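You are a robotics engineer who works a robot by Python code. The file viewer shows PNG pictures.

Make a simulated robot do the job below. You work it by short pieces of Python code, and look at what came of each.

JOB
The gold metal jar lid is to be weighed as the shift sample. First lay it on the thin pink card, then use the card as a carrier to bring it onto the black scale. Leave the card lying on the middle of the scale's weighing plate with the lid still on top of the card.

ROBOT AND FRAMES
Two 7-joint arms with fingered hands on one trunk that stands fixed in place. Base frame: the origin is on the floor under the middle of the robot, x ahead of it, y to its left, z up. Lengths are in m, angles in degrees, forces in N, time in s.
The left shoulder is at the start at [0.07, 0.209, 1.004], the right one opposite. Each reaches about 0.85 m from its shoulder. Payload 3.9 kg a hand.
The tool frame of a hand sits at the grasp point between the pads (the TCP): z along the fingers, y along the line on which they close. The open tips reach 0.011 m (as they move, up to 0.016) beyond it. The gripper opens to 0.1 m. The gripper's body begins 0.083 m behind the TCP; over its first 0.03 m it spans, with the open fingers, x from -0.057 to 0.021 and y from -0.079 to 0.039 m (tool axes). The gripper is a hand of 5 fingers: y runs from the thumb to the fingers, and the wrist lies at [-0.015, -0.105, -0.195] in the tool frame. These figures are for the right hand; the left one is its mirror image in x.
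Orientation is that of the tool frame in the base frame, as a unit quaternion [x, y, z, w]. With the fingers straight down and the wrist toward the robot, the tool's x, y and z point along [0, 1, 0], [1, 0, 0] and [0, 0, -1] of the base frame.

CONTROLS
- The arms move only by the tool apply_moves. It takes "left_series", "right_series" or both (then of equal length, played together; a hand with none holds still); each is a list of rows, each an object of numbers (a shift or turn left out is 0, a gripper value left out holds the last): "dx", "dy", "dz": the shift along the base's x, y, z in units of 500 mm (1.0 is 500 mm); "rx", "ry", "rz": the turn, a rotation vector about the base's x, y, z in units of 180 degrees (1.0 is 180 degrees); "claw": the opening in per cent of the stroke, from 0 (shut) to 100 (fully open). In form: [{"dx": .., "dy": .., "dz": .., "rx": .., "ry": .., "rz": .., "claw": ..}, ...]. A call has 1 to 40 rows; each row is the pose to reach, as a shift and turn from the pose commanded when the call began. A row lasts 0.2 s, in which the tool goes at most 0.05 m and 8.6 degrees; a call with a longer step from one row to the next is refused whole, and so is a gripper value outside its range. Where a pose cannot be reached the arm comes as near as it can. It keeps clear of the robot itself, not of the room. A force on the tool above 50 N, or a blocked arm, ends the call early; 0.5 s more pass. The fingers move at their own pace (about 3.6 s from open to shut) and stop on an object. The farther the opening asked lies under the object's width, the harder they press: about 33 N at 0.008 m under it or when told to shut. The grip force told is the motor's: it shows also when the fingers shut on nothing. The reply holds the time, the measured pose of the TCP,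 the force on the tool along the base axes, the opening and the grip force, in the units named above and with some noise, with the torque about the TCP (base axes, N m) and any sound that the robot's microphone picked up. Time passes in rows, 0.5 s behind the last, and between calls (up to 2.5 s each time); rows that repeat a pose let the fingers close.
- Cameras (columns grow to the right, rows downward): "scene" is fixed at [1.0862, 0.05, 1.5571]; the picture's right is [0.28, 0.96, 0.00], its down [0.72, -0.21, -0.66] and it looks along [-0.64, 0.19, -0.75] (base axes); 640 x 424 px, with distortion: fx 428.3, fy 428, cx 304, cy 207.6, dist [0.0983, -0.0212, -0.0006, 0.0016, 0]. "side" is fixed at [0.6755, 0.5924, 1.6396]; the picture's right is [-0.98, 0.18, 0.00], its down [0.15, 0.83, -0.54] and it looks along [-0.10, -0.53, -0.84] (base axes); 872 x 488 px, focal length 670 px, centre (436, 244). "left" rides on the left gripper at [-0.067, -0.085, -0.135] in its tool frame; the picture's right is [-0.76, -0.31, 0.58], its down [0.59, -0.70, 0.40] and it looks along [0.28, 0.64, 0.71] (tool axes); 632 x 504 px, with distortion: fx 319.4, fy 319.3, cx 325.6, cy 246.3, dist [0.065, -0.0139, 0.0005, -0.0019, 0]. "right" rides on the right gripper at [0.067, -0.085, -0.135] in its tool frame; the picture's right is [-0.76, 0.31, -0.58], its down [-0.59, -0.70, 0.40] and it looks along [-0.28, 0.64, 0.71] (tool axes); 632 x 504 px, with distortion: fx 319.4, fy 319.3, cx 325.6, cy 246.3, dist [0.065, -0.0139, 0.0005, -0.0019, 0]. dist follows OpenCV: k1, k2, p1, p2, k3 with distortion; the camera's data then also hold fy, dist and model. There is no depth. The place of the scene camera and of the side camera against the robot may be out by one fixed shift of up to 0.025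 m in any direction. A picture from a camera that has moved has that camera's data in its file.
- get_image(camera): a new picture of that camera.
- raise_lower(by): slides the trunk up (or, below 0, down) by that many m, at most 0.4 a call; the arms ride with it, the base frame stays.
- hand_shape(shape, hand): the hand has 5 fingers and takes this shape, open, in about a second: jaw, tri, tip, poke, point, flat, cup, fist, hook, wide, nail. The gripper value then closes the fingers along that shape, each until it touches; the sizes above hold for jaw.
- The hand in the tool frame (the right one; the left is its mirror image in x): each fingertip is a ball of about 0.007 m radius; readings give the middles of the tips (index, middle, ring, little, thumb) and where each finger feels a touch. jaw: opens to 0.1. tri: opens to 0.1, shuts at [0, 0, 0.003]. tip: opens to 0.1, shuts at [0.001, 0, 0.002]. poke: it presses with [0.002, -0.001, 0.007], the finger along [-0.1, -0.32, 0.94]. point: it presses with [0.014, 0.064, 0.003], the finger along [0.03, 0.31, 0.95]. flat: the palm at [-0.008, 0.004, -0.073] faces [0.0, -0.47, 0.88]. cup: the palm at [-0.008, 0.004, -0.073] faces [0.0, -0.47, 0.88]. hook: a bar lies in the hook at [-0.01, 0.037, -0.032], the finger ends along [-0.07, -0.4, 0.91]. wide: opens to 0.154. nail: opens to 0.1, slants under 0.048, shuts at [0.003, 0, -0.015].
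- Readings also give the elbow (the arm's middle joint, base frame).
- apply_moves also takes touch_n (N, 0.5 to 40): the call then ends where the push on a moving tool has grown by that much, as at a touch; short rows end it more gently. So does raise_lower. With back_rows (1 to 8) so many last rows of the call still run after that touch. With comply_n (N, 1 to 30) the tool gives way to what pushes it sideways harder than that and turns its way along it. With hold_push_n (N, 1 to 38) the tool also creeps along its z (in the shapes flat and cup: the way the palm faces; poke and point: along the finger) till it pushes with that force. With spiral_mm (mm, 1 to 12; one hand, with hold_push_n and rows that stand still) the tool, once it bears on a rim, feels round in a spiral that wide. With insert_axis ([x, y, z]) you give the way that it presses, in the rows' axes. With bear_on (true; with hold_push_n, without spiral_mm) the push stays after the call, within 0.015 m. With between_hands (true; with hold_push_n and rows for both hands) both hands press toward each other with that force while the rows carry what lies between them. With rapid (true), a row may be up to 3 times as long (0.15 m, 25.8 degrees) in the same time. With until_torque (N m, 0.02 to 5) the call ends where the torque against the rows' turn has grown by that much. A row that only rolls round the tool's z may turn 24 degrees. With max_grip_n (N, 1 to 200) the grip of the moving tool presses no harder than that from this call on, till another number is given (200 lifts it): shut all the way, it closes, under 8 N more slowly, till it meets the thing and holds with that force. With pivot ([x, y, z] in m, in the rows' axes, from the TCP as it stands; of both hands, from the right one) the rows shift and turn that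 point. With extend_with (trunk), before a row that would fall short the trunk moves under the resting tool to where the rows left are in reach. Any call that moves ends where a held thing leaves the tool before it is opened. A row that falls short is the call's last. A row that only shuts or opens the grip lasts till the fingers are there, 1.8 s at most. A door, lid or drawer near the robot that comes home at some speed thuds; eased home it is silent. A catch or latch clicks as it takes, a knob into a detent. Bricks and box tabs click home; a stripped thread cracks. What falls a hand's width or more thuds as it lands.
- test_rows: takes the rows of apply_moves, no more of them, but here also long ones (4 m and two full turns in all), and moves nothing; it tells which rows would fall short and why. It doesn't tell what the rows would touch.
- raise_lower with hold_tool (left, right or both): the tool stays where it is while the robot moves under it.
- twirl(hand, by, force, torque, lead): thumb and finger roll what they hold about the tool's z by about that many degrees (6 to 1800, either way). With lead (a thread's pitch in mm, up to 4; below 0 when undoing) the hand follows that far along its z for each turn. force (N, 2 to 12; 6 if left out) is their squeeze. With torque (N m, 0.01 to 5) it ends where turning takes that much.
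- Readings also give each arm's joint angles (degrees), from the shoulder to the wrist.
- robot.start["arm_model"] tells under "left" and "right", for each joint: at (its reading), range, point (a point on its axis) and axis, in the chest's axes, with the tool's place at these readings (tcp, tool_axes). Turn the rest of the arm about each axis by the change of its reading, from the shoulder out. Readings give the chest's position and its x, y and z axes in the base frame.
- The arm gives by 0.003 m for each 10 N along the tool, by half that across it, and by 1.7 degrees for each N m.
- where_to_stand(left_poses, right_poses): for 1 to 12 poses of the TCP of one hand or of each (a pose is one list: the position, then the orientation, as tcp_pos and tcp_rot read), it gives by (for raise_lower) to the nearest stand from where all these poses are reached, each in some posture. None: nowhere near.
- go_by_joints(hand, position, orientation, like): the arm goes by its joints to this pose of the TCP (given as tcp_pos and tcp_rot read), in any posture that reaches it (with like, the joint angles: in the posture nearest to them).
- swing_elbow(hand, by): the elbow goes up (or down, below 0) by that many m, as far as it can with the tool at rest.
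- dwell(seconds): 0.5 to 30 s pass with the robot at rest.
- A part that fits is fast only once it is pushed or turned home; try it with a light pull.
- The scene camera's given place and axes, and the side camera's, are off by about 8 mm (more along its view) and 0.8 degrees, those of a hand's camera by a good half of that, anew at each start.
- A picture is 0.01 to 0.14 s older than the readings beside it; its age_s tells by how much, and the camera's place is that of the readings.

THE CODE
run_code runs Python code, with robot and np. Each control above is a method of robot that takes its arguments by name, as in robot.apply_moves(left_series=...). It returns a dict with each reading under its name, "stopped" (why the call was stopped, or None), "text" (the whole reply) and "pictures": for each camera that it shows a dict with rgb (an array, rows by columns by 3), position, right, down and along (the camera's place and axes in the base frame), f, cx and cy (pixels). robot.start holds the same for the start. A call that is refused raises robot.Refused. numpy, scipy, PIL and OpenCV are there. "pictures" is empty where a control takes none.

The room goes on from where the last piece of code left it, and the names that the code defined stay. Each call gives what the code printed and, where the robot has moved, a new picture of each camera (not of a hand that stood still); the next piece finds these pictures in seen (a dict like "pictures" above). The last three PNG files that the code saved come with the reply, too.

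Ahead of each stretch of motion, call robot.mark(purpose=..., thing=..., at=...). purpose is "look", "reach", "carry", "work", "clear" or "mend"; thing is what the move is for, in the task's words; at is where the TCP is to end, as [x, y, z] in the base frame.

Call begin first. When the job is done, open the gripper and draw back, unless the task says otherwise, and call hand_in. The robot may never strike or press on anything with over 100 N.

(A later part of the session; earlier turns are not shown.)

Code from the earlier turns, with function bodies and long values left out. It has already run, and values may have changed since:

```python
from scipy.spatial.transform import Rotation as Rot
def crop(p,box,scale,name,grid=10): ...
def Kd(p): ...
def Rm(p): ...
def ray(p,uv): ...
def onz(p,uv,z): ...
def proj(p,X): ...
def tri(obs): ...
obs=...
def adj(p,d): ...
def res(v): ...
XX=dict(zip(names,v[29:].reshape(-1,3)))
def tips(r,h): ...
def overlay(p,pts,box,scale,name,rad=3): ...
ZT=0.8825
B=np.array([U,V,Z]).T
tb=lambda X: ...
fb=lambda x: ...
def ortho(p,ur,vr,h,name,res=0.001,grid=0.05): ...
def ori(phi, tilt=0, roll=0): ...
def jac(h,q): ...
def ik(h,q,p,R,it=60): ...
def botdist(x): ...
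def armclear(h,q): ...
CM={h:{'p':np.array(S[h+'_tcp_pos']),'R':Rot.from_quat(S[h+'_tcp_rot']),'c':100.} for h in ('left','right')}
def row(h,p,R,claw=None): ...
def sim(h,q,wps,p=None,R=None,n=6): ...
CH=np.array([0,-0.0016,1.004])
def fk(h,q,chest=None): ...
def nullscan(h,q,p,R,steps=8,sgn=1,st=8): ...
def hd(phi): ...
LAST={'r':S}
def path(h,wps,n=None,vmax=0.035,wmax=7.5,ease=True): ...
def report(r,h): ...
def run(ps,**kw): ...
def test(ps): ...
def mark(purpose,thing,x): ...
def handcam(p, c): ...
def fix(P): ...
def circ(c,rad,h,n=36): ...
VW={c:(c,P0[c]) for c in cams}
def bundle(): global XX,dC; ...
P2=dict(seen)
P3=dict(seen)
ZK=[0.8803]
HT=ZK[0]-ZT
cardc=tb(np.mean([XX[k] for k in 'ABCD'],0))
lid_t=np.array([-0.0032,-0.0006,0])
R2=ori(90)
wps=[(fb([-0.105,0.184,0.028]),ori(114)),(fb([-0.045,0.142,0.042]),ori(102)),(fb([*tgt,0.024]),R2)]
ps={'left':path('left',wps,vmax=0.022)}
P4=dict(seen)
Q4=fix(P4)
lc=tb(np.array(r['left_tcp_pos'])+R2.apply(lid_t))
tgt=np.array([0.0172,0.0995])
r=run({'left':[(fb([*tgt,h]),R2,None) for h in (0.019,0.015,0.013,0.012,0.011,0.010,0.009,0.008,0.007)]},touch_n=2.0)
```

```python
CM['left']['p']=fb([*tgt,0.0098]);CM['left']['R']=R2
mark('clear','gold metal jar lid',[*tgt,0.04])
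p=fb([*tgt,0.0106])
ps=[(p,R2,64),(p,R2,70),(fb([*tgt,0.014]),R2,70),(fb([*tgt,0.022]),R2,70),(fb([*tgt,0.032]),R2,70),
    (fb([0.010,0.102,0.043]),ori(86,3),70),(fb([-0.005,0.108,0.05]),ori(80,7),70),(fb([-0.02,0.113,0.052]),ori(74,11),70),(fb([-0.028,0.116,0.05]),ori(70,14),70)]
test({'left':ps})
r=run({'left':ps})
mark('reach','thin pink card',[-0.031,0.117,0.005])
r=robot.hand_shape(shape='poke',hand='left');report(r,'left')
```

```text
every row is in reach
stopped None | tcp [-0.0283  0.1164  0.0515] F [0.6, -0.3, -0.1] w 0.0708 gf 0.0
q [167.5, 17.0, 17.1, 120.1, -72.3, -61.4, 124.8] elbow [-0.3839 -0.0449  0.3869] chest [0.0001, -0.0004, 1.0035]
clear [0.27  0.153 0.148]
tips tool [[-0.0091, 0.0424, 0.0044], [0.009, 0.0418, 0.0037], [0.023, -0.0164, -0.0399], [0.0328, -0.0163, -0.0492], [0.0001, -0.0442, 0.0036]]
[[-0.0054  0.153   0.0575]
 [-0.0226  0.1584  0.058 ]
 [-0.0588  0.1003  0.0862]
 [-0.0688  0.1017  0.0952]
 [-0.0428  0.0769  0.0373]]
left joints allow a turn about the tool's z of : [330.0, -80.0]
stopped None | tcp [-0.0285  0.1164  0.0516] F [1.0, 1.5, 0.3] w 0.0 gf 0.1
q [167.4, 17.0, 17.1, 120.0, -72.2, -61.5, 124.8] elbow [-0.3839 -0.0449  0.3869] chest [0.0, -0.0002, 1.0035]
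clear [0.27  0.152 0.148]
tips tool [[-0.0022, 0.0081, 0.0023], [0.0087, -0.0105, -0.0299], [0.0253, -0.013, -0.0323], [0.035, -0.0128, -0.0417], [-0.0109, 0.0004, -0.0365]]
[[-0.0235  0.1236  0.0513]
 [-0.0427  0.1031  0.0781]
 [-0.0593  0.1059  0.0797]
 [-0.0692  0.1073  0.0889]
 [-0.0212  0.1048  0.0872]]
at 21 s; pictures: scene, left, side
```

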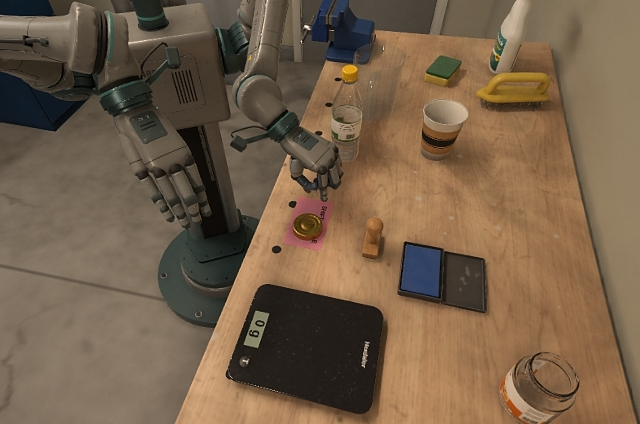

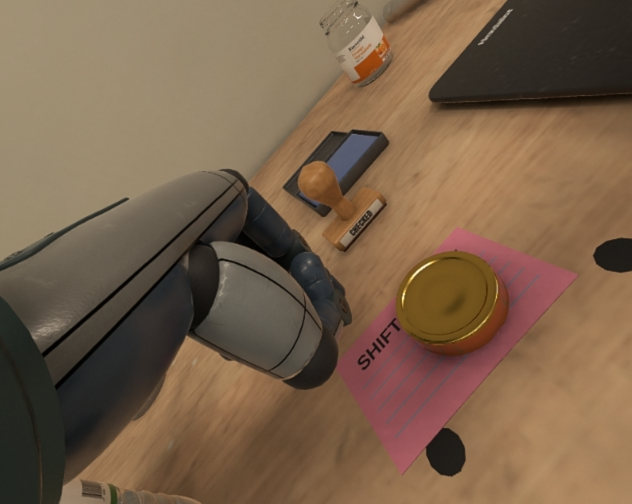

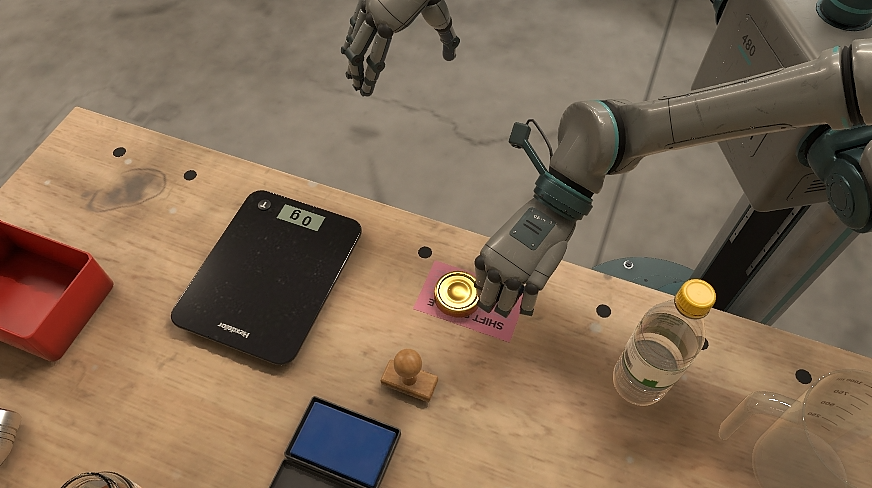

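```python
g=robot.get_image(camera='left');print(g['text'])
P5=dict(seen);P5['left']=g['pictures']['left'];Q5=fix(P5)
overlay(Q5['left'],tips(r,'left'),(180,170,400,410),4,'a.png',3)
overlay(Q5['scene'],tips(r,'left'),(270,120,360,250),8,'b.png',3)
g=robot.get_image(camera='right');P5['right']=g['pictures']['right'];Q5=fix(P5)
overlay(Q5['right'],tips(r,'left'),(0,100,200,400),3,'c.png',3)
```

```text
taken
at 21 s; pictures: a.png, b.png, c.png
```

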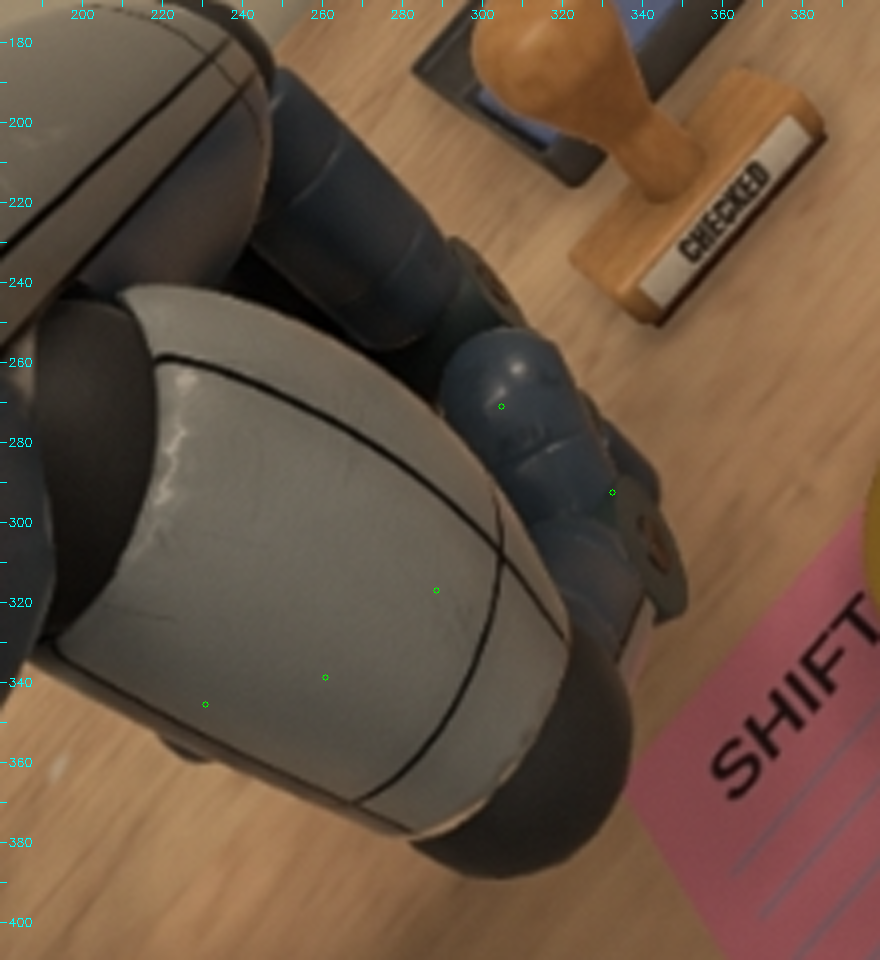

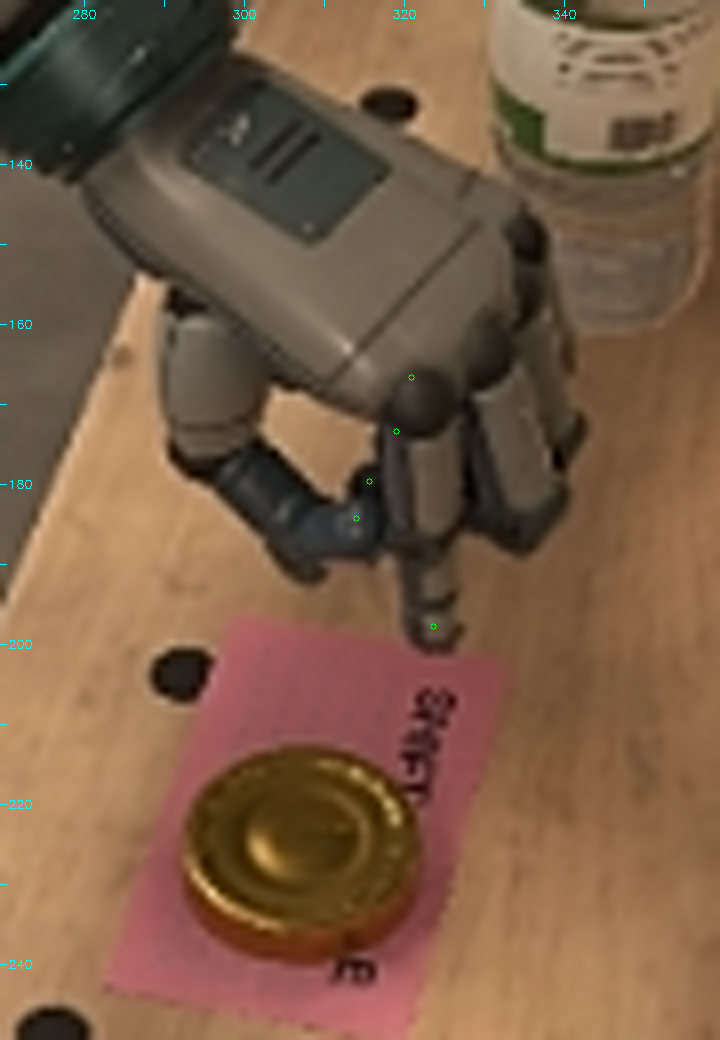

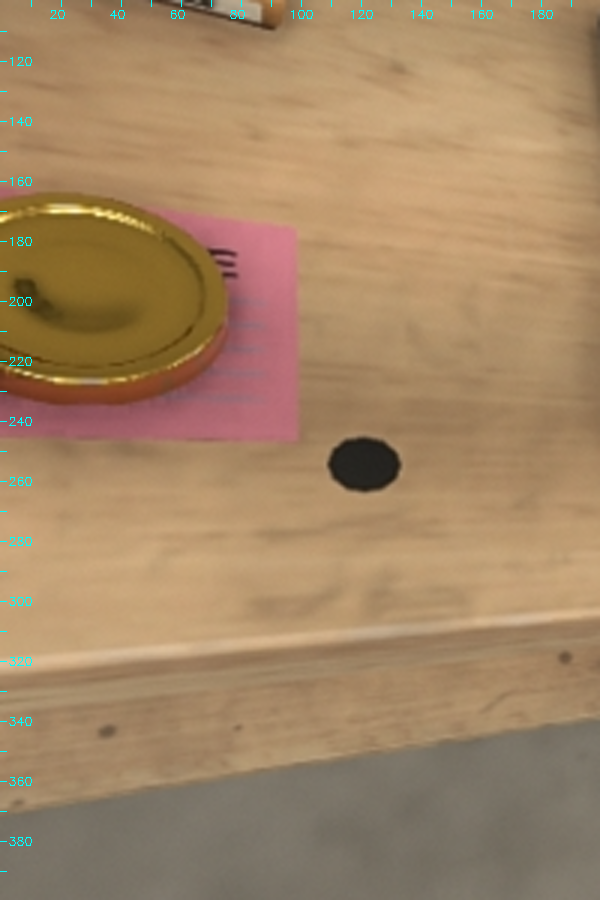

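```python
def tot(r,h,X): return Rot.from_quat(r[h+'_tcp_rot']).inv().apply(np.array(X)-r[h+'_tcp_pos'])
kn={}
for n,a,b in (('mcp',(303,353),(295,174.5)),('ip',(325,314),(307,187)),('ipcorner',(348,324),(308,192)),('tip',(305.5,267),(314,185.5)),('cmc',(185,285),(296,158))):
    X,e=tri([(Q5['left'],a),(Q5['scene'],b)]);kn[n]=tot(r,'left',X);print(n,kn[n],e)
it=np.array(r['left_fingertips'][0])
for tl in (14,25,35):
    print(tl,{n:(ori(70,tl).apply(k-it)@B).round(3).tolist() for n,k in kn.items()})
ortho(Q5['left'],(-0.09,0.1),(0.03,0.16),HT,'a.png',res=0.0002,grid=0.01)
ortho(Q5['side'],(-0.09,0.1),(0.03,0.16),HT+0.011,'b.png',res=0.0002,grid=0.01)
```

```text
mcp [-0.0094 -0.0415 -0.0502] [0.0017, 0.0017]
ip [-0.0096 -0.0188 -0.0256] [0.0019, 0.0019]
ipcorner [-0.0102 -0.0207 -0.0111] [0.0003, 0.0003]
tip [-0.0127  0.0018 -0.0362] [0.0008, 0.0008]
cmc [-0.0087 -0.0278 -0.0932] [0.0029, 0.0029]
14 {'mcp': [-0.014, -0.06, 0.039], 'ip': [-0.004, -0.033, 0.021], 'ipcorner': [-0.003, -0.032, 0.006], 'tip': [0.005, -0.018, 0.036], 'cmc': [-0.014, -0.057, 0.084]}
25 {'mcp': [-0.016, -0.066, 0.027], 'ip': [-0.005, -0.037, 0.014], 'ipcorner': [-0.003, -0.033, -0.0], 'tip': [0.002, -0.024, 0.032], 'cmc': [-0.019, -0.071, 0.071]}
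35 {'mcp': [-0.017, -0.069, 0.015], 'ip': [-0.006, -0.038, 0.007], 'ipcorner': [-0.003, -0.032, -0.006], 'tip': [0.001, -0.029, 0.028], 'cmc': [-0.023, -0.081, 0.058]}
at 21 s; pictures: a.png, b.png
```

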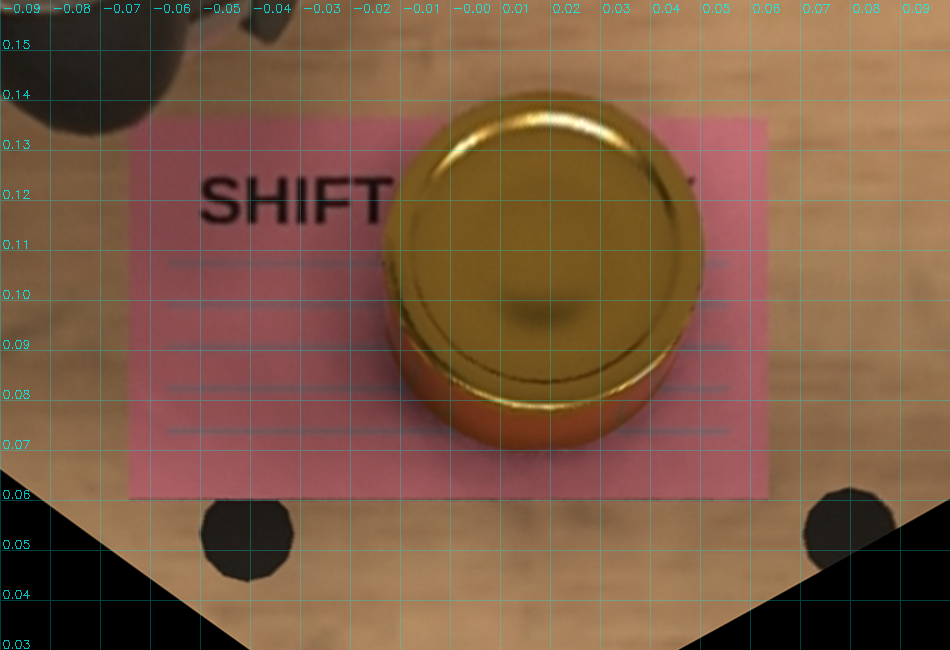

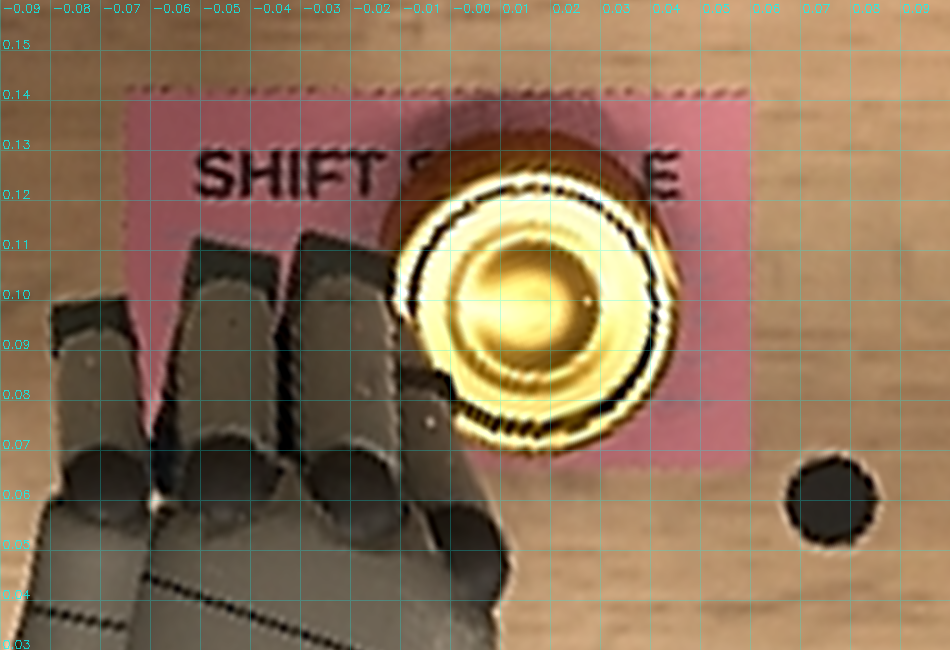

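```python
Rp=ori(78,30,-7)
def ftcp(x,R): return fb(x)-R.apply(it)
F0=np.array([-0.031,0.118])
wps=[(ftcp([*F0,0.016],Rp),Rp)]
sim('left',r['left_joint angles'],wps+[(ftcp([*F0,0.005],Rp),Rp),(ftcp([0.034,0.03,0.005],Rp),Rp)])
CM['left']['c']=100
ps=path('left',wps,vmax=0.015,wmax=5)
test({'left':ps+[(ftcp([*F0,0.005],Rp),Rp,None),(ftcp([0.034,0.03,0.005],Rp),Rp,None)]})
r=run({'left':ps})
```

```text
[-0.0346  0.1104  0.0137] [163.  -2.  16. 128. -85. -66. 168.] 0.0 elbow [-0.314 -0.113  0.387] [0.272 0.159 0.151]
[-0.0346  0.1104  0.0027] [161.  -3.  16. 128. -86. -66. 170.] 0.0 elbow [-0.305 -0.113  0.383] [0.279 0.19  0.168]
[0.0304 0.0224 0.0027] [157. -13.  29. 116. -66. -74. 167.] 0.0 elbow [-0.266 -0.156  0.366] [0.281 0.205 0.186]
every row is in reach
stopped None | tcp [-0.0351  0.1109  0.0142] F [-1.0, -0.4, -0.4] w 0.0 gf 0.1
q [162.8, -1.7, 16.0, 128.3, -85.1, -66.4, 167.9] elbow [-0.3167 -0.1118  0.387 ] chest [0.0001, -0.0002, 1.0029]
clear [0.282 0.189 0.167]
tips tool [[-0.0032, 0.0023, -0.0002], [0.0094, -0.0115, -0.0322], [0.023, -0.0175, -0.0404], [0.0335, -0.0157, -0.0484], [-0.0069, -0.0029, -0.0392]]
[[-0.0318  0.1121  0.0159]
 [-0.0525  0.088   0.035 ]
 [-0.0681  0.0819  0.0374]
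 [-0.0798  0.0819  0.0439]
 [-0.0371  0.0886  0.0473]]
left joints allow a turn about the tool's z of : [50.0, -30.0]
at 22 s; pictures: scene, left, side
```

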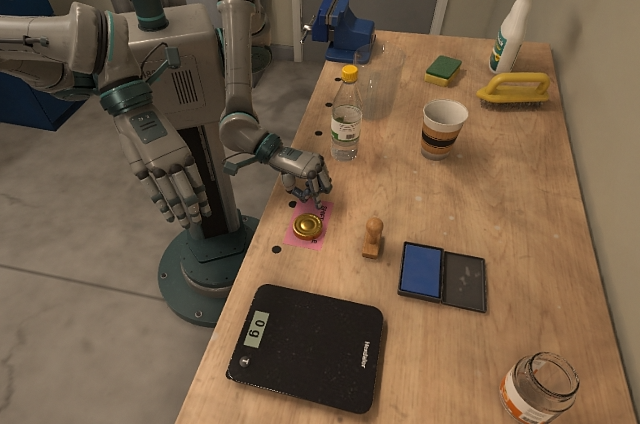

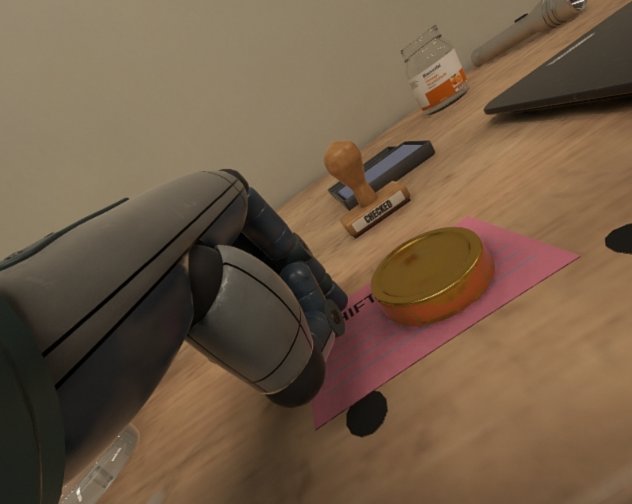

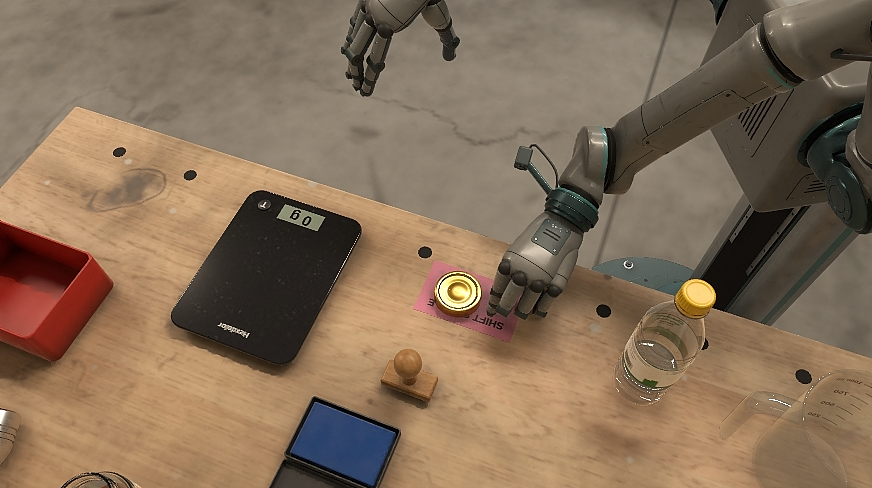

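```python
it=np.array([-0.003,0.0018,0.0])
Rp=ori(73,32,-7)
F0=np.array([-0.032,0.118])
ps=[(ftcp([-0.032,0.115,0.013],ori(75.5,31,-7)),ori(75.5,31,-7),None)]+[(ftcp([*F0,h],Rp),Rp,None) for h in (0.010,0.008,0.007,0.006,0.005,0.004,0.003,0.002,0.001)]
r=run({'left':ps},touch_n=2.0)
```

```text
stopped stopped in row 10 (left hand): the force on the tool changed by as much as was asked; the commanded pose now lies on the row's line, as far along as the tool got | tcp [-0.0357  0.1165  0.0019] F [0.5, 0.3, 1.4] w 0.0 gf 0.1
q [157.1, 12.6, 18.4, 130.7, -96.0, -79.9, 172.4] elbow [-0.3333 -0.0424  0.3683] chest [0.0002, -0.0001, 1.0029]
clear [0.237 0.156 0.154]
tips tool [[-0.0032, 0.0023, -0.0002], [0.0094, -0.0115, -0.0322], [0.023, -0.0175, -0.0404], [0.0335, -0.0157, -0.0484], [-0.0069, -0.0029, -0.0392]]
[[-0.0322  0.1174  0.0037]
 [-0.0549  0.0943  0.0218]
 [-0.071   0.0894  0.0239]
 [-0.0827  0.0901  0.0303]
 [-0.0396  0.0934  0.0342]]
left_touch : [[-0.0027, -0.0009, 0.0047], None, None, None, None]
left joints allow a turn about the tool's z of : [50.0, 0.0]
stopped in row 10 (left hand) : the force on the tool changed by as much as was asked; the commanded pose now lies on the row's line, as far along as the tool got
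at 25 s; pictures: scene, left, side
```

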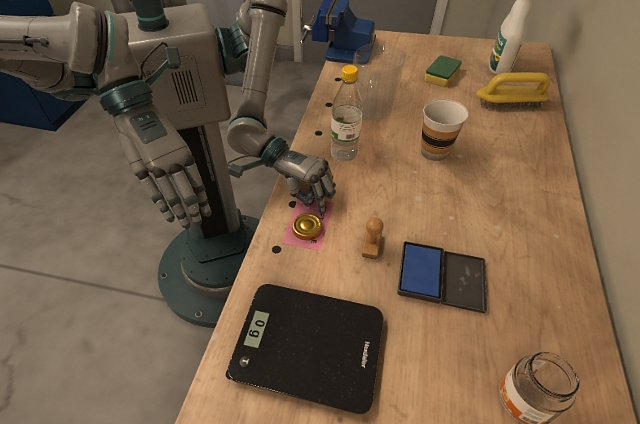

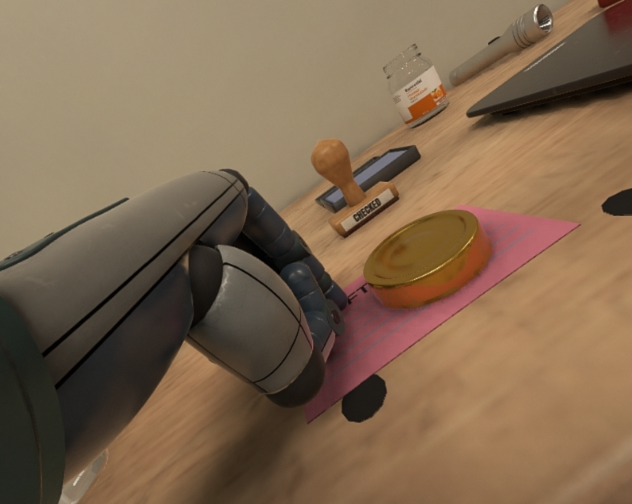

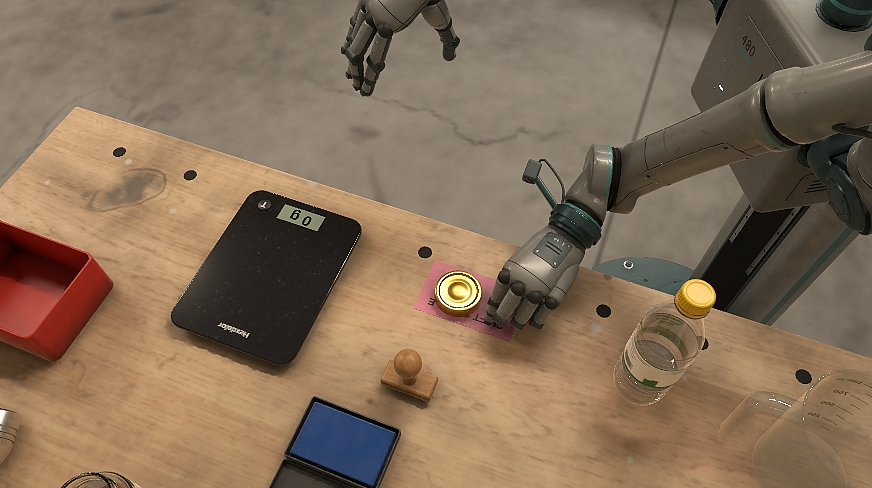

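```python
p0=CM['left']['p'].copy()
d=B@np.array([0.056,-0.074,0])
sim('left',r['left_joint angles'],[(p0+d*0.3,Rp),(p0+d,Rp),(p0+d*1.2,Rp)])
ps=path('left',[(p0+d,Rp)],vmax=0.008)
t=robot.test_rows(left_series=[row('left',*w) for w in ps+[(p0+d*1.2,Rp)]])['text'];print(len(ps),t)
if t.startswith('every'):
    mark('work','thin pink card',tb(p0+d))
    r=run({'left':[(p0,Rp,None)]+ps},hold_push_n=2.5)
```

```text
[-0.0189  0.0943  0.0019] [ 141.   33.   37.  129.  -93. -108.  172.] 0.0002 elbow [-0.343  0.056  0.302] [0.152 0.112 0.158]
[0.0203 0.0425 0.0019] [  72.   40.  105.  122.  -97. -164.  172.] 0.012 elbow [-0.31   0.104  0.055] [0.063 0.049 0.192]
[0.0315 0.0277 0.0019] [  72.   37.  105.  120.  -97. -164.  172.] 0.0178 elbow [-0.296  0.097  0.053] [0.052 0.045 0.241]
16 every row is in reach
left fingertips at the last pose, as now bent (base frame): [[0.555, 0.13, 0.886], [0.525, 0.122, 0.904], [0.508, 0.127, 0.907], [0.498, 0.134, 0.912], [0.537, 0.114, 0.917]]
stopped None | tcp [0.007  0.064  0.0038] F [-0.9, 1.9, 7.3] w 0.0 gf 0.0
q [137.8, 27.1, 42.9, 124.3, -86.9, -111.6, 173.5] elbow [-0.3104  0.0436  0.2965] chest [-0.001, -0.0001, 0.9962]
clear [0.137 0.118 0.221]
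tips tool [[-0.0049, -0.0049, -0.0023], [0.0094, -0.0115, -0.0322], [0.023, -0.0175, -0.0404], [0.0335, -0.0157, -0.0484], [-0.0069, -0.0029, -0.0392]]
[[ 0.0101  0.0574  0.0037]
 [-0.0124  0.0419  0.0237]
 [-0.0285  0.0371  0.0258]
 [-0.0402  0.0379  0.0322]
 [ 0.0029  0.0409  0.0361]]
left_touch : [[-0.0026, -0.0034, 0.0047], None, None, None, None]
left hand out of reach, approached as far as the arm can : row 13 (row 13: joint 6, 7 at its end (1 is at the shoulder); short by 0.007 m and 0.0 degrees)
left joints allow a turn about the tool's z of : [0.0, 0.0]
at 29 s; pictures: scene, left, side
```

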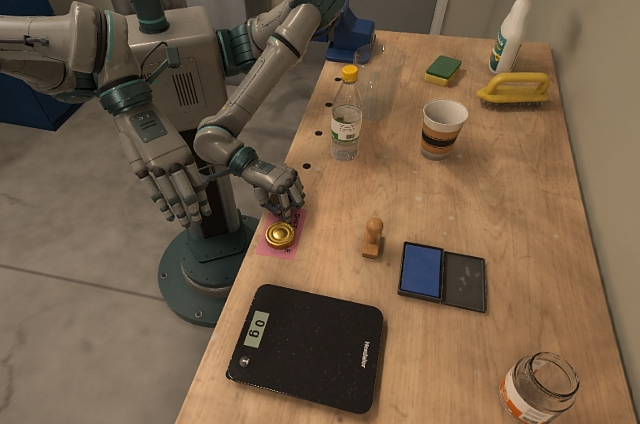

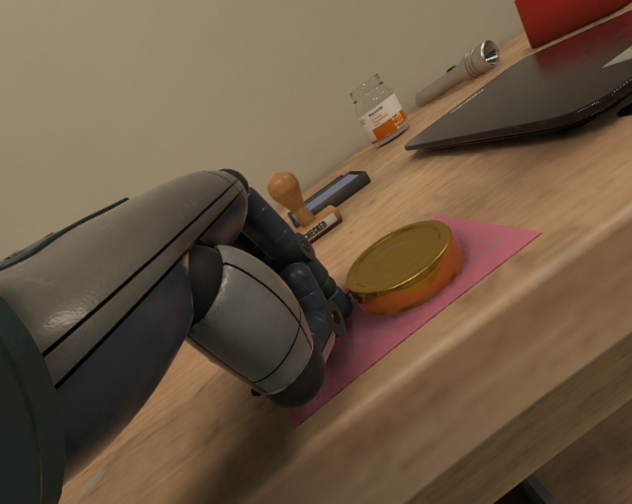

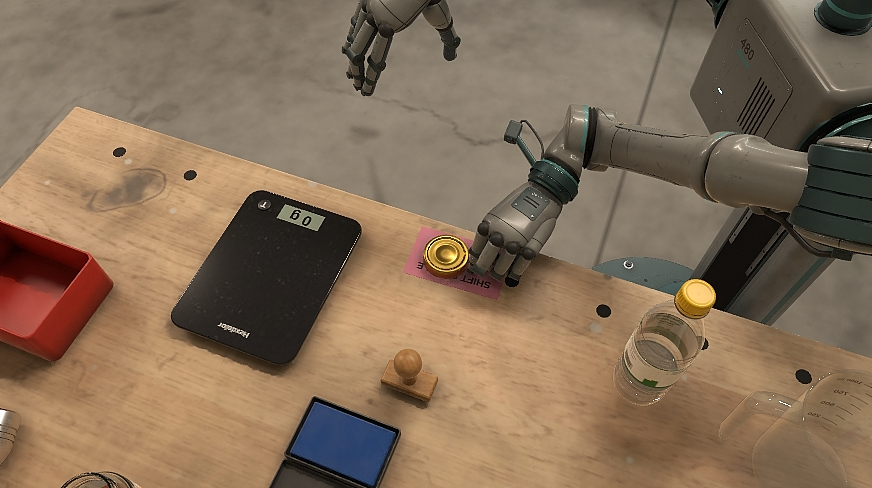

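```python
P6=dict(seen);Q6=fix(P6);r6=r
ortho(Q6['side'],(-0.06,0.14),(-0.04,0.11),HT,'a.png',res=0.0002,grid=0.01)
ortho(Q6['scene'],(-0.06,0.14),(-0.04,0.11),HT,'b.png',res=0.0002,grid=0.01)
ortho(Q6['left'],(-0.06,0.14),(-0.04,0.11),HT,'c.png',res=0.0002,grid=0.01)
print(r['text'])
Rn=Rot.from_quat(r['left_tcp_rot']);print(np.degrees((Rn*Rp.inv()).as_rotvec()))
q=np.clip(r['left_joint angles'],-172,172)
for ph,tl,ro in ((73,32,0),(60,32,0),(60,32,-7),(73,25,0),(73,25,7),(85,28,0),(60,25,7),(50,28,0)):
    print(ph,tl,ro,end=' ');R_=ori(ph,tl,ro);sim('left',q,[(ftcp([0.02,0.02,0.004],R_),R_)])
```

```text
clock: 29.2
left_tcp_pos: [0.5495, 0.1747, 0.8863]
left_tcp_rot: [0.379, 0.881, 0.227, 0.166]
left_wrist_force: [-0.9, 1.9, 7.3]
left_torque: [-0.02, -0.01, 0.0]
left_grip_width: 0.0
left_gripper_force: 0.0
left_shape: poke
left_fingertips: [[-0.0049, -0.0049, -0.0023], [0.0094, -0.0115, -0.0322], [0.023, -0.0175, -0.0404], [0.0335, -0.0157, -0.0484], [-0.0069, -0.0029, -0.0392]]
left_touch: [[-0.0026, -0.0034, 0.0047], -, -, -, -]
left_joint angles: [137.8, 27.1, 42.9, 124.3, -86.9, -111.6, 173.5]
left_elbow: [0.2676, 0.3218, 1.179]
left hand out of reach, approached as far as the arm can: row 13 (row 13: joint 6, 7 at its end (1 is at the shoulder); short by 0.007 m and 0.0 degrees)
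right_tcp_pos: [0.6002, -0.0006, 1.0801]
right_tcp_rot: [0.571, 0.821, 0.001, 0.0]
right_wrist_force: [0.2, -0.1, 0.0]
right_torque: [0.01, 0.0, 0.03]
right_grip_width: 0.0999
right_gripper_force: 0.1
right_shape: jaw
right_fingertips: [[0.0067, 0.0552, 0.0007], [-0.0114, 0.0563, 0.0041], [-0.028, 0.0568, -0.0001], [-0.0433, 0.0526, -0.0204], [0.0001, -0.0579, 0.0035]]
right_joint angles: [136.0, 19.5, 69.0, 71.7, 91.0, 80.6, -173.5]
right_elbow: [0.2714, -0.2774, 1.1894]
left joints allow a turn about the tool's z of: [0.0, 0.0]
trunk travel left (down, up): [-0.645, 0.195]
chest position: [-0.001, -0.0001, 0.9962]
chest axes: [[1.0, 0.0001, 0.001], [-0.0001, 1.0, -0.0002], [-0.001, 0.0002, 1.0]]
[ 0.0715  0.0333 -0.3059]
73 32 0 [0.0167 0.0194 0.003 ] [ 146.    7.   39.  120.  -73. -101.  169.] 0.0 elbow [-0.277 -0.049  0.341] [0.197 0.172 0.23 ]
60 32 0 [0.0166 0.0202 0.003 ] [ 137.   27.   47.  128.  -92. -108.  163.] 0.0002 elbow [-0.313  0.041  0.296] [0.137 0.12  0.225]
60 32 -7 [0.0168 0.0201 0.0027] [150.  17.  36. 131. -95. -90. 170.] 0.0001 elbow [-0.317 -0.015  0.344] [0.203 0.174 0.223]
73 25 0 [0.0167 0.0193 0.0032] [ 138.   20.   48.  119.  -73. -110.  165.] 0.0 elbow [-0.292  0.015  0.308] [0.147 0.129 0.229]
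73 25 7 [0.0166 0.0193 0.0036] [ 136.   19.   50.  115.  -69. -115.  160.] 0.0 elbow [-0.28   0.012  0.303] [0.139 0.122 0.23 ]
85 28 0 [0.0169 0.0187 0.0032] [ 145.    2.   40.  110.  -58. -105.  169.] 0.0 elbow [-0.26  -0.066  0.337] [0.198 0.175 0.233]
60 25 7 [0.0165 0.0201 0.0036] [ 136.   28.   50.  123.  -85. -107.  149.] 0.0 elbow [-0.313  0.044  0.293] [0.134 0.119 0.226]
50 28 0 [0.0167 0.0207 0.0032] [ 138.   38.   47.  132. -104.  -96.  147.] 0.0 elbow [-0.353  0.072  0.279] [0.137 0.111 0.215]
at 29 s; pictures: a.png, b.png, c.png
```

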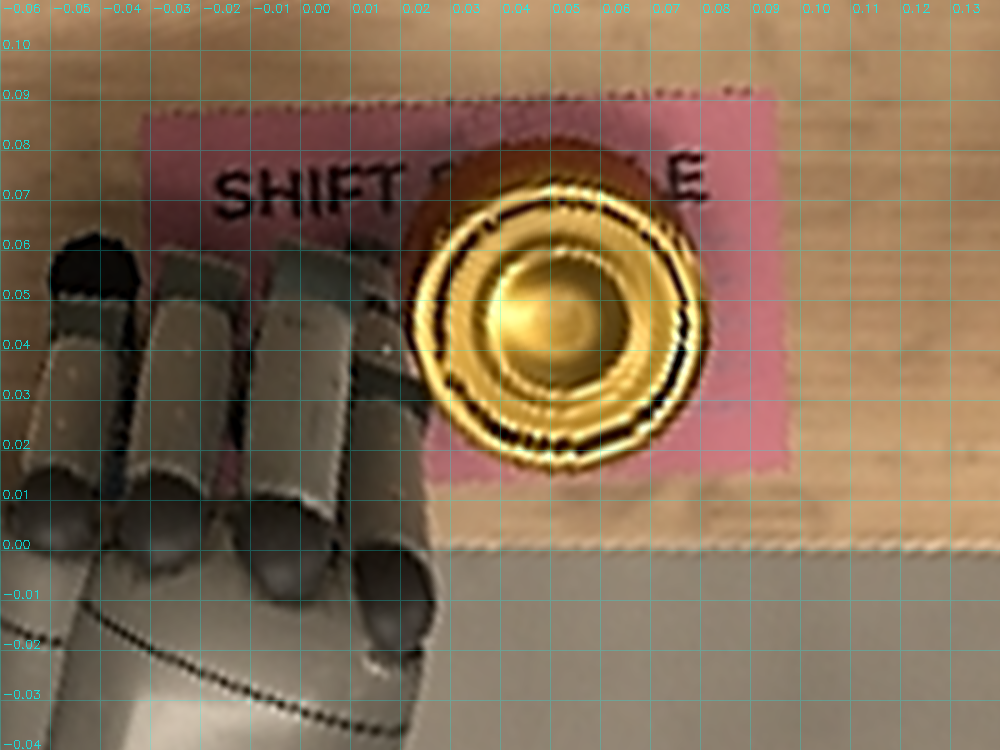

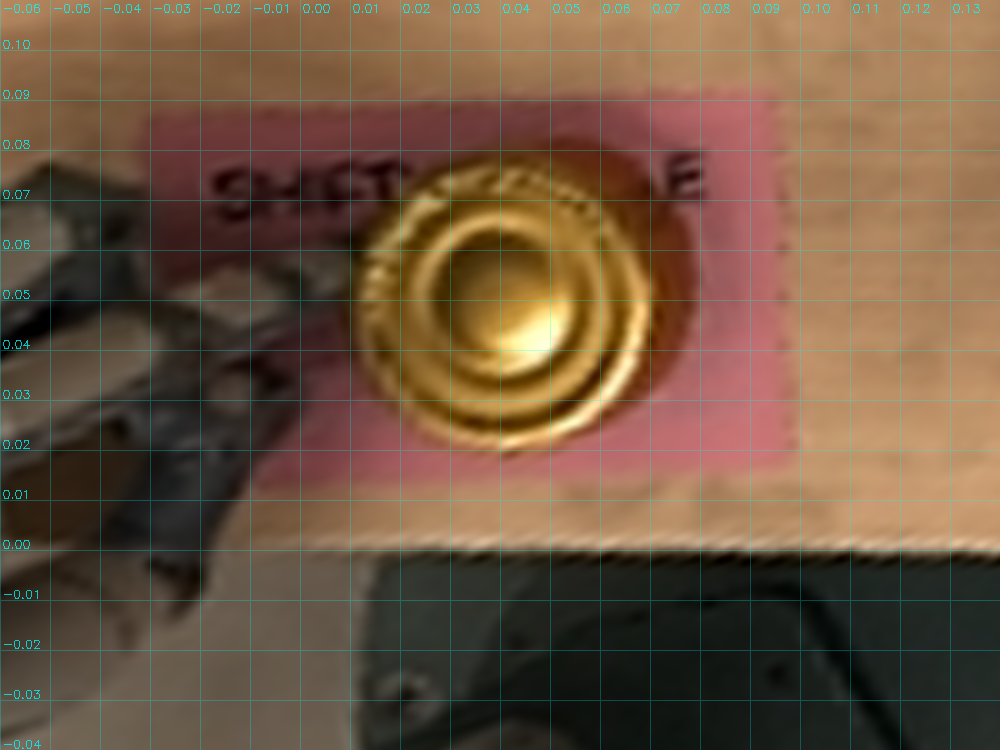

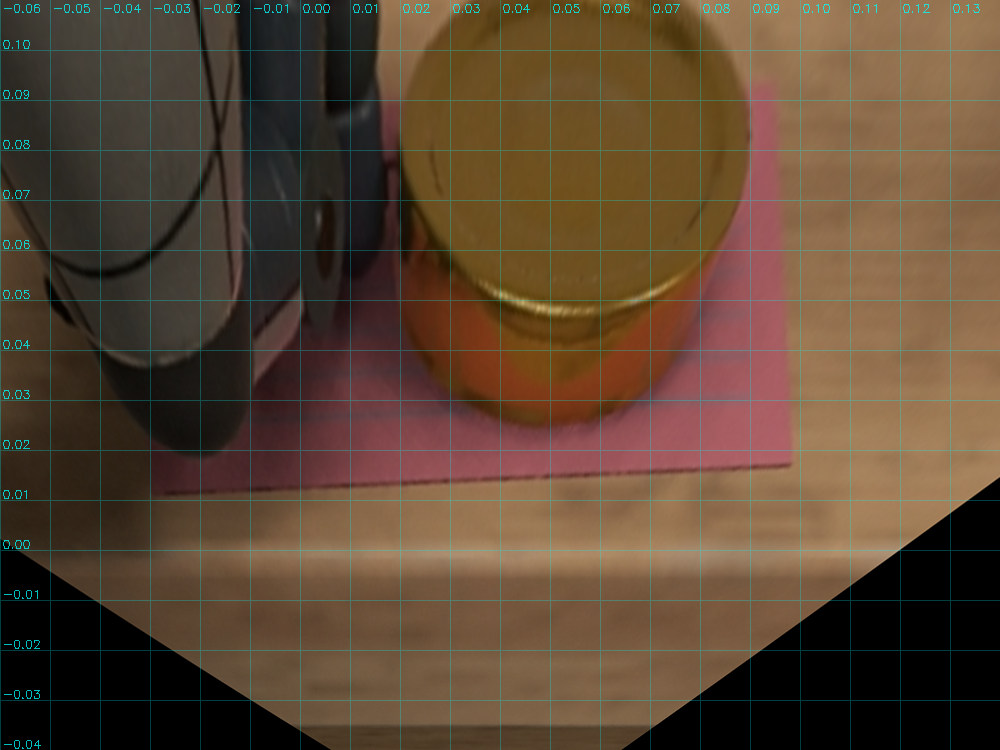

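```python
def sync(h,r=None,setit=True):
    r=r or LAST['r'];T=np.array(r[h+'_fingertips']);acc=[]
    for k in range(5):
        o=(k-2)*0.0002
        t=robot.test_rows(**{h+'_series':[dict(dx=o/0.5,dy=o/0.5,dz=o/0.5)]})
        acc.append(np.array(t[h+' fingertips at the last pose, as now bent (base frame)'])-o)
    W=np.mean(acc,0)
    pp=W-CM[h]['R'].apply(T);p=pp.mean(0)
    print(t['text'].split('\n')[0],'cmd',tb(p),'spread',pp.std(0),'mine',tb(CM[h]['p']),'meas',tb(r[h+'_tcp_pos']))
    if setit: CM[h]['p']=p
    return W
W=sync('left',setit=False);print(tb(W))
print(tot(r,'left',W))
W=sync('right',setit=False)
```

```text
every row is in reach cmd [0.0074 0.0625 0.0007] spread [0.0003 0.0001 0.0004] mine [0.007  0.064  0.0038] meas [0.007  0.064  0.0038]
[[ 0.0106  0.0558  0.0003]
 [-0.0113  0.0407  0.0207]
 [-0.028   0.0354  0.0235]
 [-0.0401  0.0361  0.0287]
 [ 0.0035  0.0394  0.0329]]
[[-0.0055 -0.0079 -0.    ]
 [ 0.0084 -0.0139 -0.03  ]
 [ 0.0223 -0.02   -0.0391]
 [ 0.0333 -0.019  -0.0463]
 [-0.0075 -0.0058 -0.0371]]
every row is in reach cmd [ 0.1426 -0.0582  0.1974] spread [0.0002 0.0005 0.0003] mine [ 0.1423 -0.0586  0.1976] meas [ 0.1412 -0.0596  0.1976]
at 29 s; pictures: scene, side
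```

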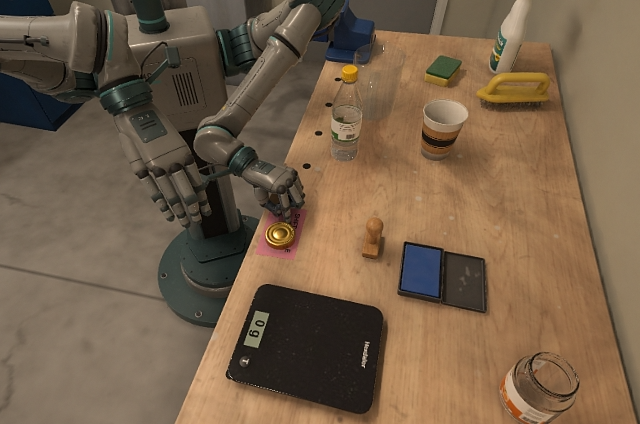

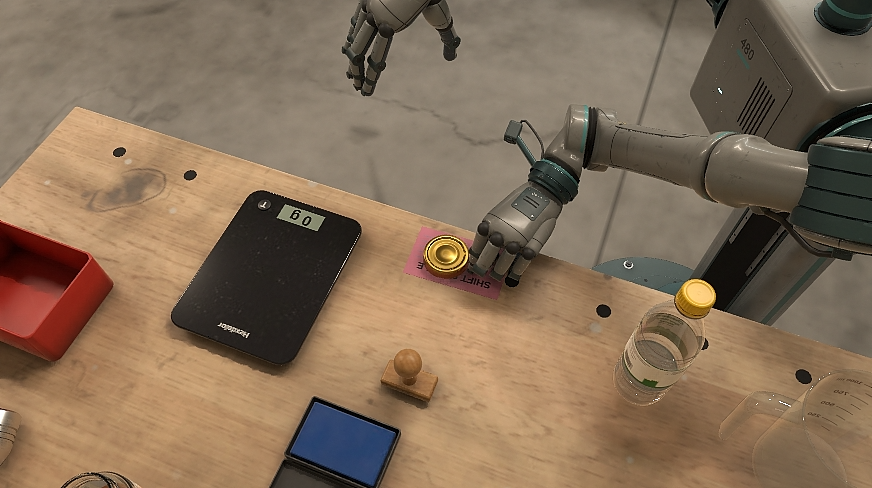

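```python
CH[:]=[0,0,1.0]
pin=np.array([-0.016,-0.016,-0.001])
for ph0,ph1 in ((42,92),(50,100)):
    print('pre',ph0);nullscan('right',[56,21,73,119,-115,113,-116],fb(pin-0.04*hd(ph0)),ori(ph0,90),6,-1,16)
    print('place',ph1);nullscan('right',[97,-3,4,52,-83,116,-4],fb([0.205,0,0.017]),ori(ph1,90),9,-1,24)
```

```text
pre 42
    [  55.   18.   78.  113. -115.  114. -122.] 0.0 elbow [ 0.023 -0.449 -0.05 ] [0.592 0.286 0.263]
    [  46.   20.   85.  113. -116.  104. -119.] 0.0 elbow [ 0.003 -0.467 -0.08 ] [0.6   0.286 0.263]
    [  37.   20.   93.  113. -117.   94. -115.] 0.0 elbow [-0.023 -0.484 -0.106] [0.606 0.286 0.263]
    [  28.   19.  100.  113. -120.   84. -111.] 0.0 elbow [-0.054 -0.497 -0.129] [0.61  0.286 0.263]
    [  19.   17.  108.  113. -123.   75. -106.] 0.0 elbow [-0.089 -0.507 -0.148] [0.612 0.286 0.263]
    [  11.   13.  114.  113. -127.   66. -101.] 0.0 elbow [-0.127 -0.514 -0.162] [0.612 0.286 0.263]
place 92
    [101.  -3.   4.  59. -86. 120.  -8.] 0.0 elbow [ 0.032 -0.347  0.142] [0.509 0.501 0.496]
    [ 99.   6.  19.  59. -97. 111.  -8.] 0.0 elbow [ 0.053 -0.381  0.134] [0.549 0.518 0.496]
    [  95.   14.   35.   59. -108.  100.   -6.] 0.0002 elbow [ 0.067 -0.412  0.116] [0.578 0.522 0.496]
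    [  88.   21.   51.   59. -119.   90.   -2.] 0.0 elbow [ 0.074 -0.438  0.09 ] [0.594 0.522 0.496]
    [  80.   25.   68.   59. -130.   81.    2.] 0.0 elbow [ 0.074 -0.457  0.061] [0.602 0.522 0.496]
    [  72.   27.   84.   59. -141.   73.    8.] 0.0002 elbow [ 0.069 -0.469  0.031] [0.606 0.522 0.496]
    [  64.   27.  100.   59. -154.   67.   15.] 0.0002 elbow [ 0.059 -0.474  0.002] [0.607 0.522 0.496]
    [  58.   25.  111.   59. -164.   64.   20.] 0.0 elbow [ 0.049 -0.473 -0.017] [0.607 0.522 0.496]
    [  58.   25.  110.   59. -164.   64.   20.] 0.0 elbow [ 0.049 -0.473 -0.017] [0.607 0.522 0.496]
pre 50
    [  62.   23.   73.  116. -110.  110. -112.] 0.0 elbow [ 0.045 -0.464 -0.021] [0.603 0.311 0.285]
    [  53.   25.   81.  116. -111.  100. -109.] 0.0 elbow [ 0.029 -0.484 -0.052] [0.609 0.311 0.285]
    [  43.   26.   89.  116. -113.   91. -106.] 0.0 elbow [ 0.007 -0.501 -0.081] [0.612 0.311 0.285]
    [  34.   26.   97.  116. -115.   82. -102.] 0.0 elbow [-0.021 -0.516 -0.106] [0.612 0.311 0.285]
    [  25.   24.  105.  116. -118.   72.  -98.] 0.0 elbow [-0.052 -0.527 -0.129] [0.612 0.311 0.285]
    [  16.   21.  112.  116. -121.   64.  -94.] 0.0 elbow [-0.088 -0.534 -0.147] [0.612 0.311 0.285]
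place 100
    [ 95.  -3.   2.  47. -90. 122.   1.] 0.0001 elbow [ 0.034 -0.347  0.115] [0.51  0.505 0.512]
    [  94.    4.   18.   47. -103.  113.    2.] 0.0002 elbow [ 0.05  -0.373  0.109] [0.54  0.524 0.512]
    [  91.   11.   35.   47. -115.  104.    4.] 0.0001 elbow [ 0.061 -0.398  0.096] [0.565 0.535 0.512]
    [  85.   17.   51.   47. -127.   96.    8.] 0.0002 elbow [ 0.067 -0.418  0.076] [0.582 0.539 0.512]
    [  79.   20.   68.   47. -139.   88.   13.] 0.0002 elbow [ 0.067 -0.434  0.053] [0.591 0.54  0.512]
    [  72.   22.   85.   47. -153.   82.   18.] 0.0002 elbow [ 0.063 -0.443  0.029] [0.595 0.541 0.512]
    [  66.   21.   98.   47. -164.   78.   23.] 0.0 elbow [ 0.056 -0.446  0.009] [0.596 0.54  0.512]
    [  66.   21.   98.   47. -164.   78.   23.] 0.0 elbow [ 0.056 -0.446  0.01 ] [0.596 0.54  0.512]
    [  66.   21.   98.   47. -164.   78.   23.] 0.0 elbow [ 0.056 -0.446  0.01 ] [0.596 0.54  0.512]
at 29 s; pictures: none, as the robot has not moved
```

```python
ph0,ph1=45,95
sim('right',[46,21,85,114,-115,100,-115],[(fb(pin),ori(ph0,90)),(fb(pin+[0,0,0.035]),ori(ph0,90)),(fb([0.205,0,0.035]),ori(ph1,90)),(fb([0.205,0,0.017]),ori(ph1,90)),(fb([0.205,-0.06,0.0]),ori(ph1,90))],p=fb(pin-0.04*hd(ph0)),R=ori(ph0,90))
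CH[:]=r['chest position']
CM['left']['p']=fb([0.0074,0.0625,0.0007]);CM['left']['R']=Rp
it=np.array([-0.004,-0.001,-0.001])
Rq=ori(69,30,4)
F1=np.array([-0.008,0.072])
ps=[(fb([0.0072,0.0635,0.006]),Rp,None),(fb([0.004,0.066,0.010]),ori(72,31.5,-4),None),(fb([-0.004,0.070,0.011]),ori(70.5,30.7,0),None),(ftcp([*F1,0.009],Rq),Rq,None)]+[(ftcp([*F1,h],Rq),Rq,None) for h in (0.007,0.0055,0.0045,0.0035,0.0025,0.0015,0.0005,-0.0005)]
sim('left',np.clip(r['left_joint angles'],-172,172),[w[:2] for w in ps[:4]]+[(ftcp([-0.008,0.03,0.004],Rq),Rq)])
test({'left':ps})
mark('mend','thin pink card',tb(ftcp([*F1,0.004],Rq)))
r=run({'left':ps},touch_n=2.5)
```

```text
[-0.016 -0.016 -0.001] [  50.   20.   86.  108. -109.   98. -109.] 0.0001 elbow [ 0.015 -0.46  -0.065] [0.598 0.274 0.254]
[-0.016 -0.016  0.034] [  52.   20.   89.  112. -105.   97. -112.] 0.0001 elbow [ 0.022 -0.459 -0.055] [0.598 0.274 0.254]
[0.205 0.    0.035] [  83.   25.   66.   58. -130.   82.    6.] 0.0001 elbow [ 0.076 -0.454  0.073] [0.601 0.307 0.288]
[0.205 0.    0.017] [  81.   23.   66.   55. -132.   84.    6.] 0.0 elbow [ 0.073 -0.447  0.062] [0.598 0.53  0.502]
[ 0.205 -0.06   0.   ] [  81.   33.   64.   66. -136.   88.    2.] 0.0001 elbow [ 0.08  -0.5    0.065] [0.602 0.535 0.508]
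[0.0072 0.0635 0.006 ] [153.   7.  29. 124. -84. -86. 171.] 0.0 elbow [-0.302 -0.058  0.359] [0.232 0.198 0.222]
[0.004 0.066 0.01 ] [154.   9.  29. 124. -83. -86. 166.] 0.0 elbow [-0.309 -0.054  0.36 ] [0.234 0.195 0.219]
[-0.004  0.07   0.011] [155.  10.  29. 125. -84. -85. 161.] 0.0 elbow [-0.317 -0.048  0.361] [0.233 0.19  0.212]
[-0.0113  0.0747  0.0089] [155.  12.  28. 126. -84. -85. 156.] 0.0 elbow [-0.322 -0.043  0.361] [0.232 0.185 0.206]
[-0.0113  0.0327  0.0039] [155.   6.  33. 127. -77. -88. 160.] 0.0001 elbow [-0.308 -0.069  0.365] [0.234 0.19  0.211]
every row is in reach
stopped stopped in row 1 (left hand): the force on the tool changed by as much as was asked; the commanded pose now lies on the row's line, as far along as the tool got | tcp [0.0092 0.0555 0.0029] F [1.4, -1.6, 9.5] w 0.0 gf 0.1
q [144.9, 19.1, 36.9, 124.5, -85.7, -100.7, 172.6] elbow [-0.3078  0.0043  0.3306] chest [-0.0005, -0.0032, 0.9973]
clear [0.178 0.155 0.228]
tips tool [[-0.0044, -0.0066, -0.004], [0.0094, -0.0115, -0.0322], [0.023, -0.0175, -0.0404], [0.0335, -0.0157, -0.0484], [-0.007, -0.004, -0.039]]
[[ 0.011   0.0468  0.0034]
 [-0.0104  0.0338  0.023 ]
 [-0.0266  0.0291  0.0251]
 [-0.0382  0.0301  0.0316]
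 [ 0.0049  0.0318  0.0346]]
left_touch : [[-0.0002, -0.0059, 0.0037], None, None, None, None]
left joints allow a turn about the tool's z of : [170.0, 0.0]
stopped in row 1 (left hand) : the force on the tool changed by as much as was asked; the commanded pose now lies on the row's line, as far along as the tool got
at 30 s; pictures: scene, left, side
```

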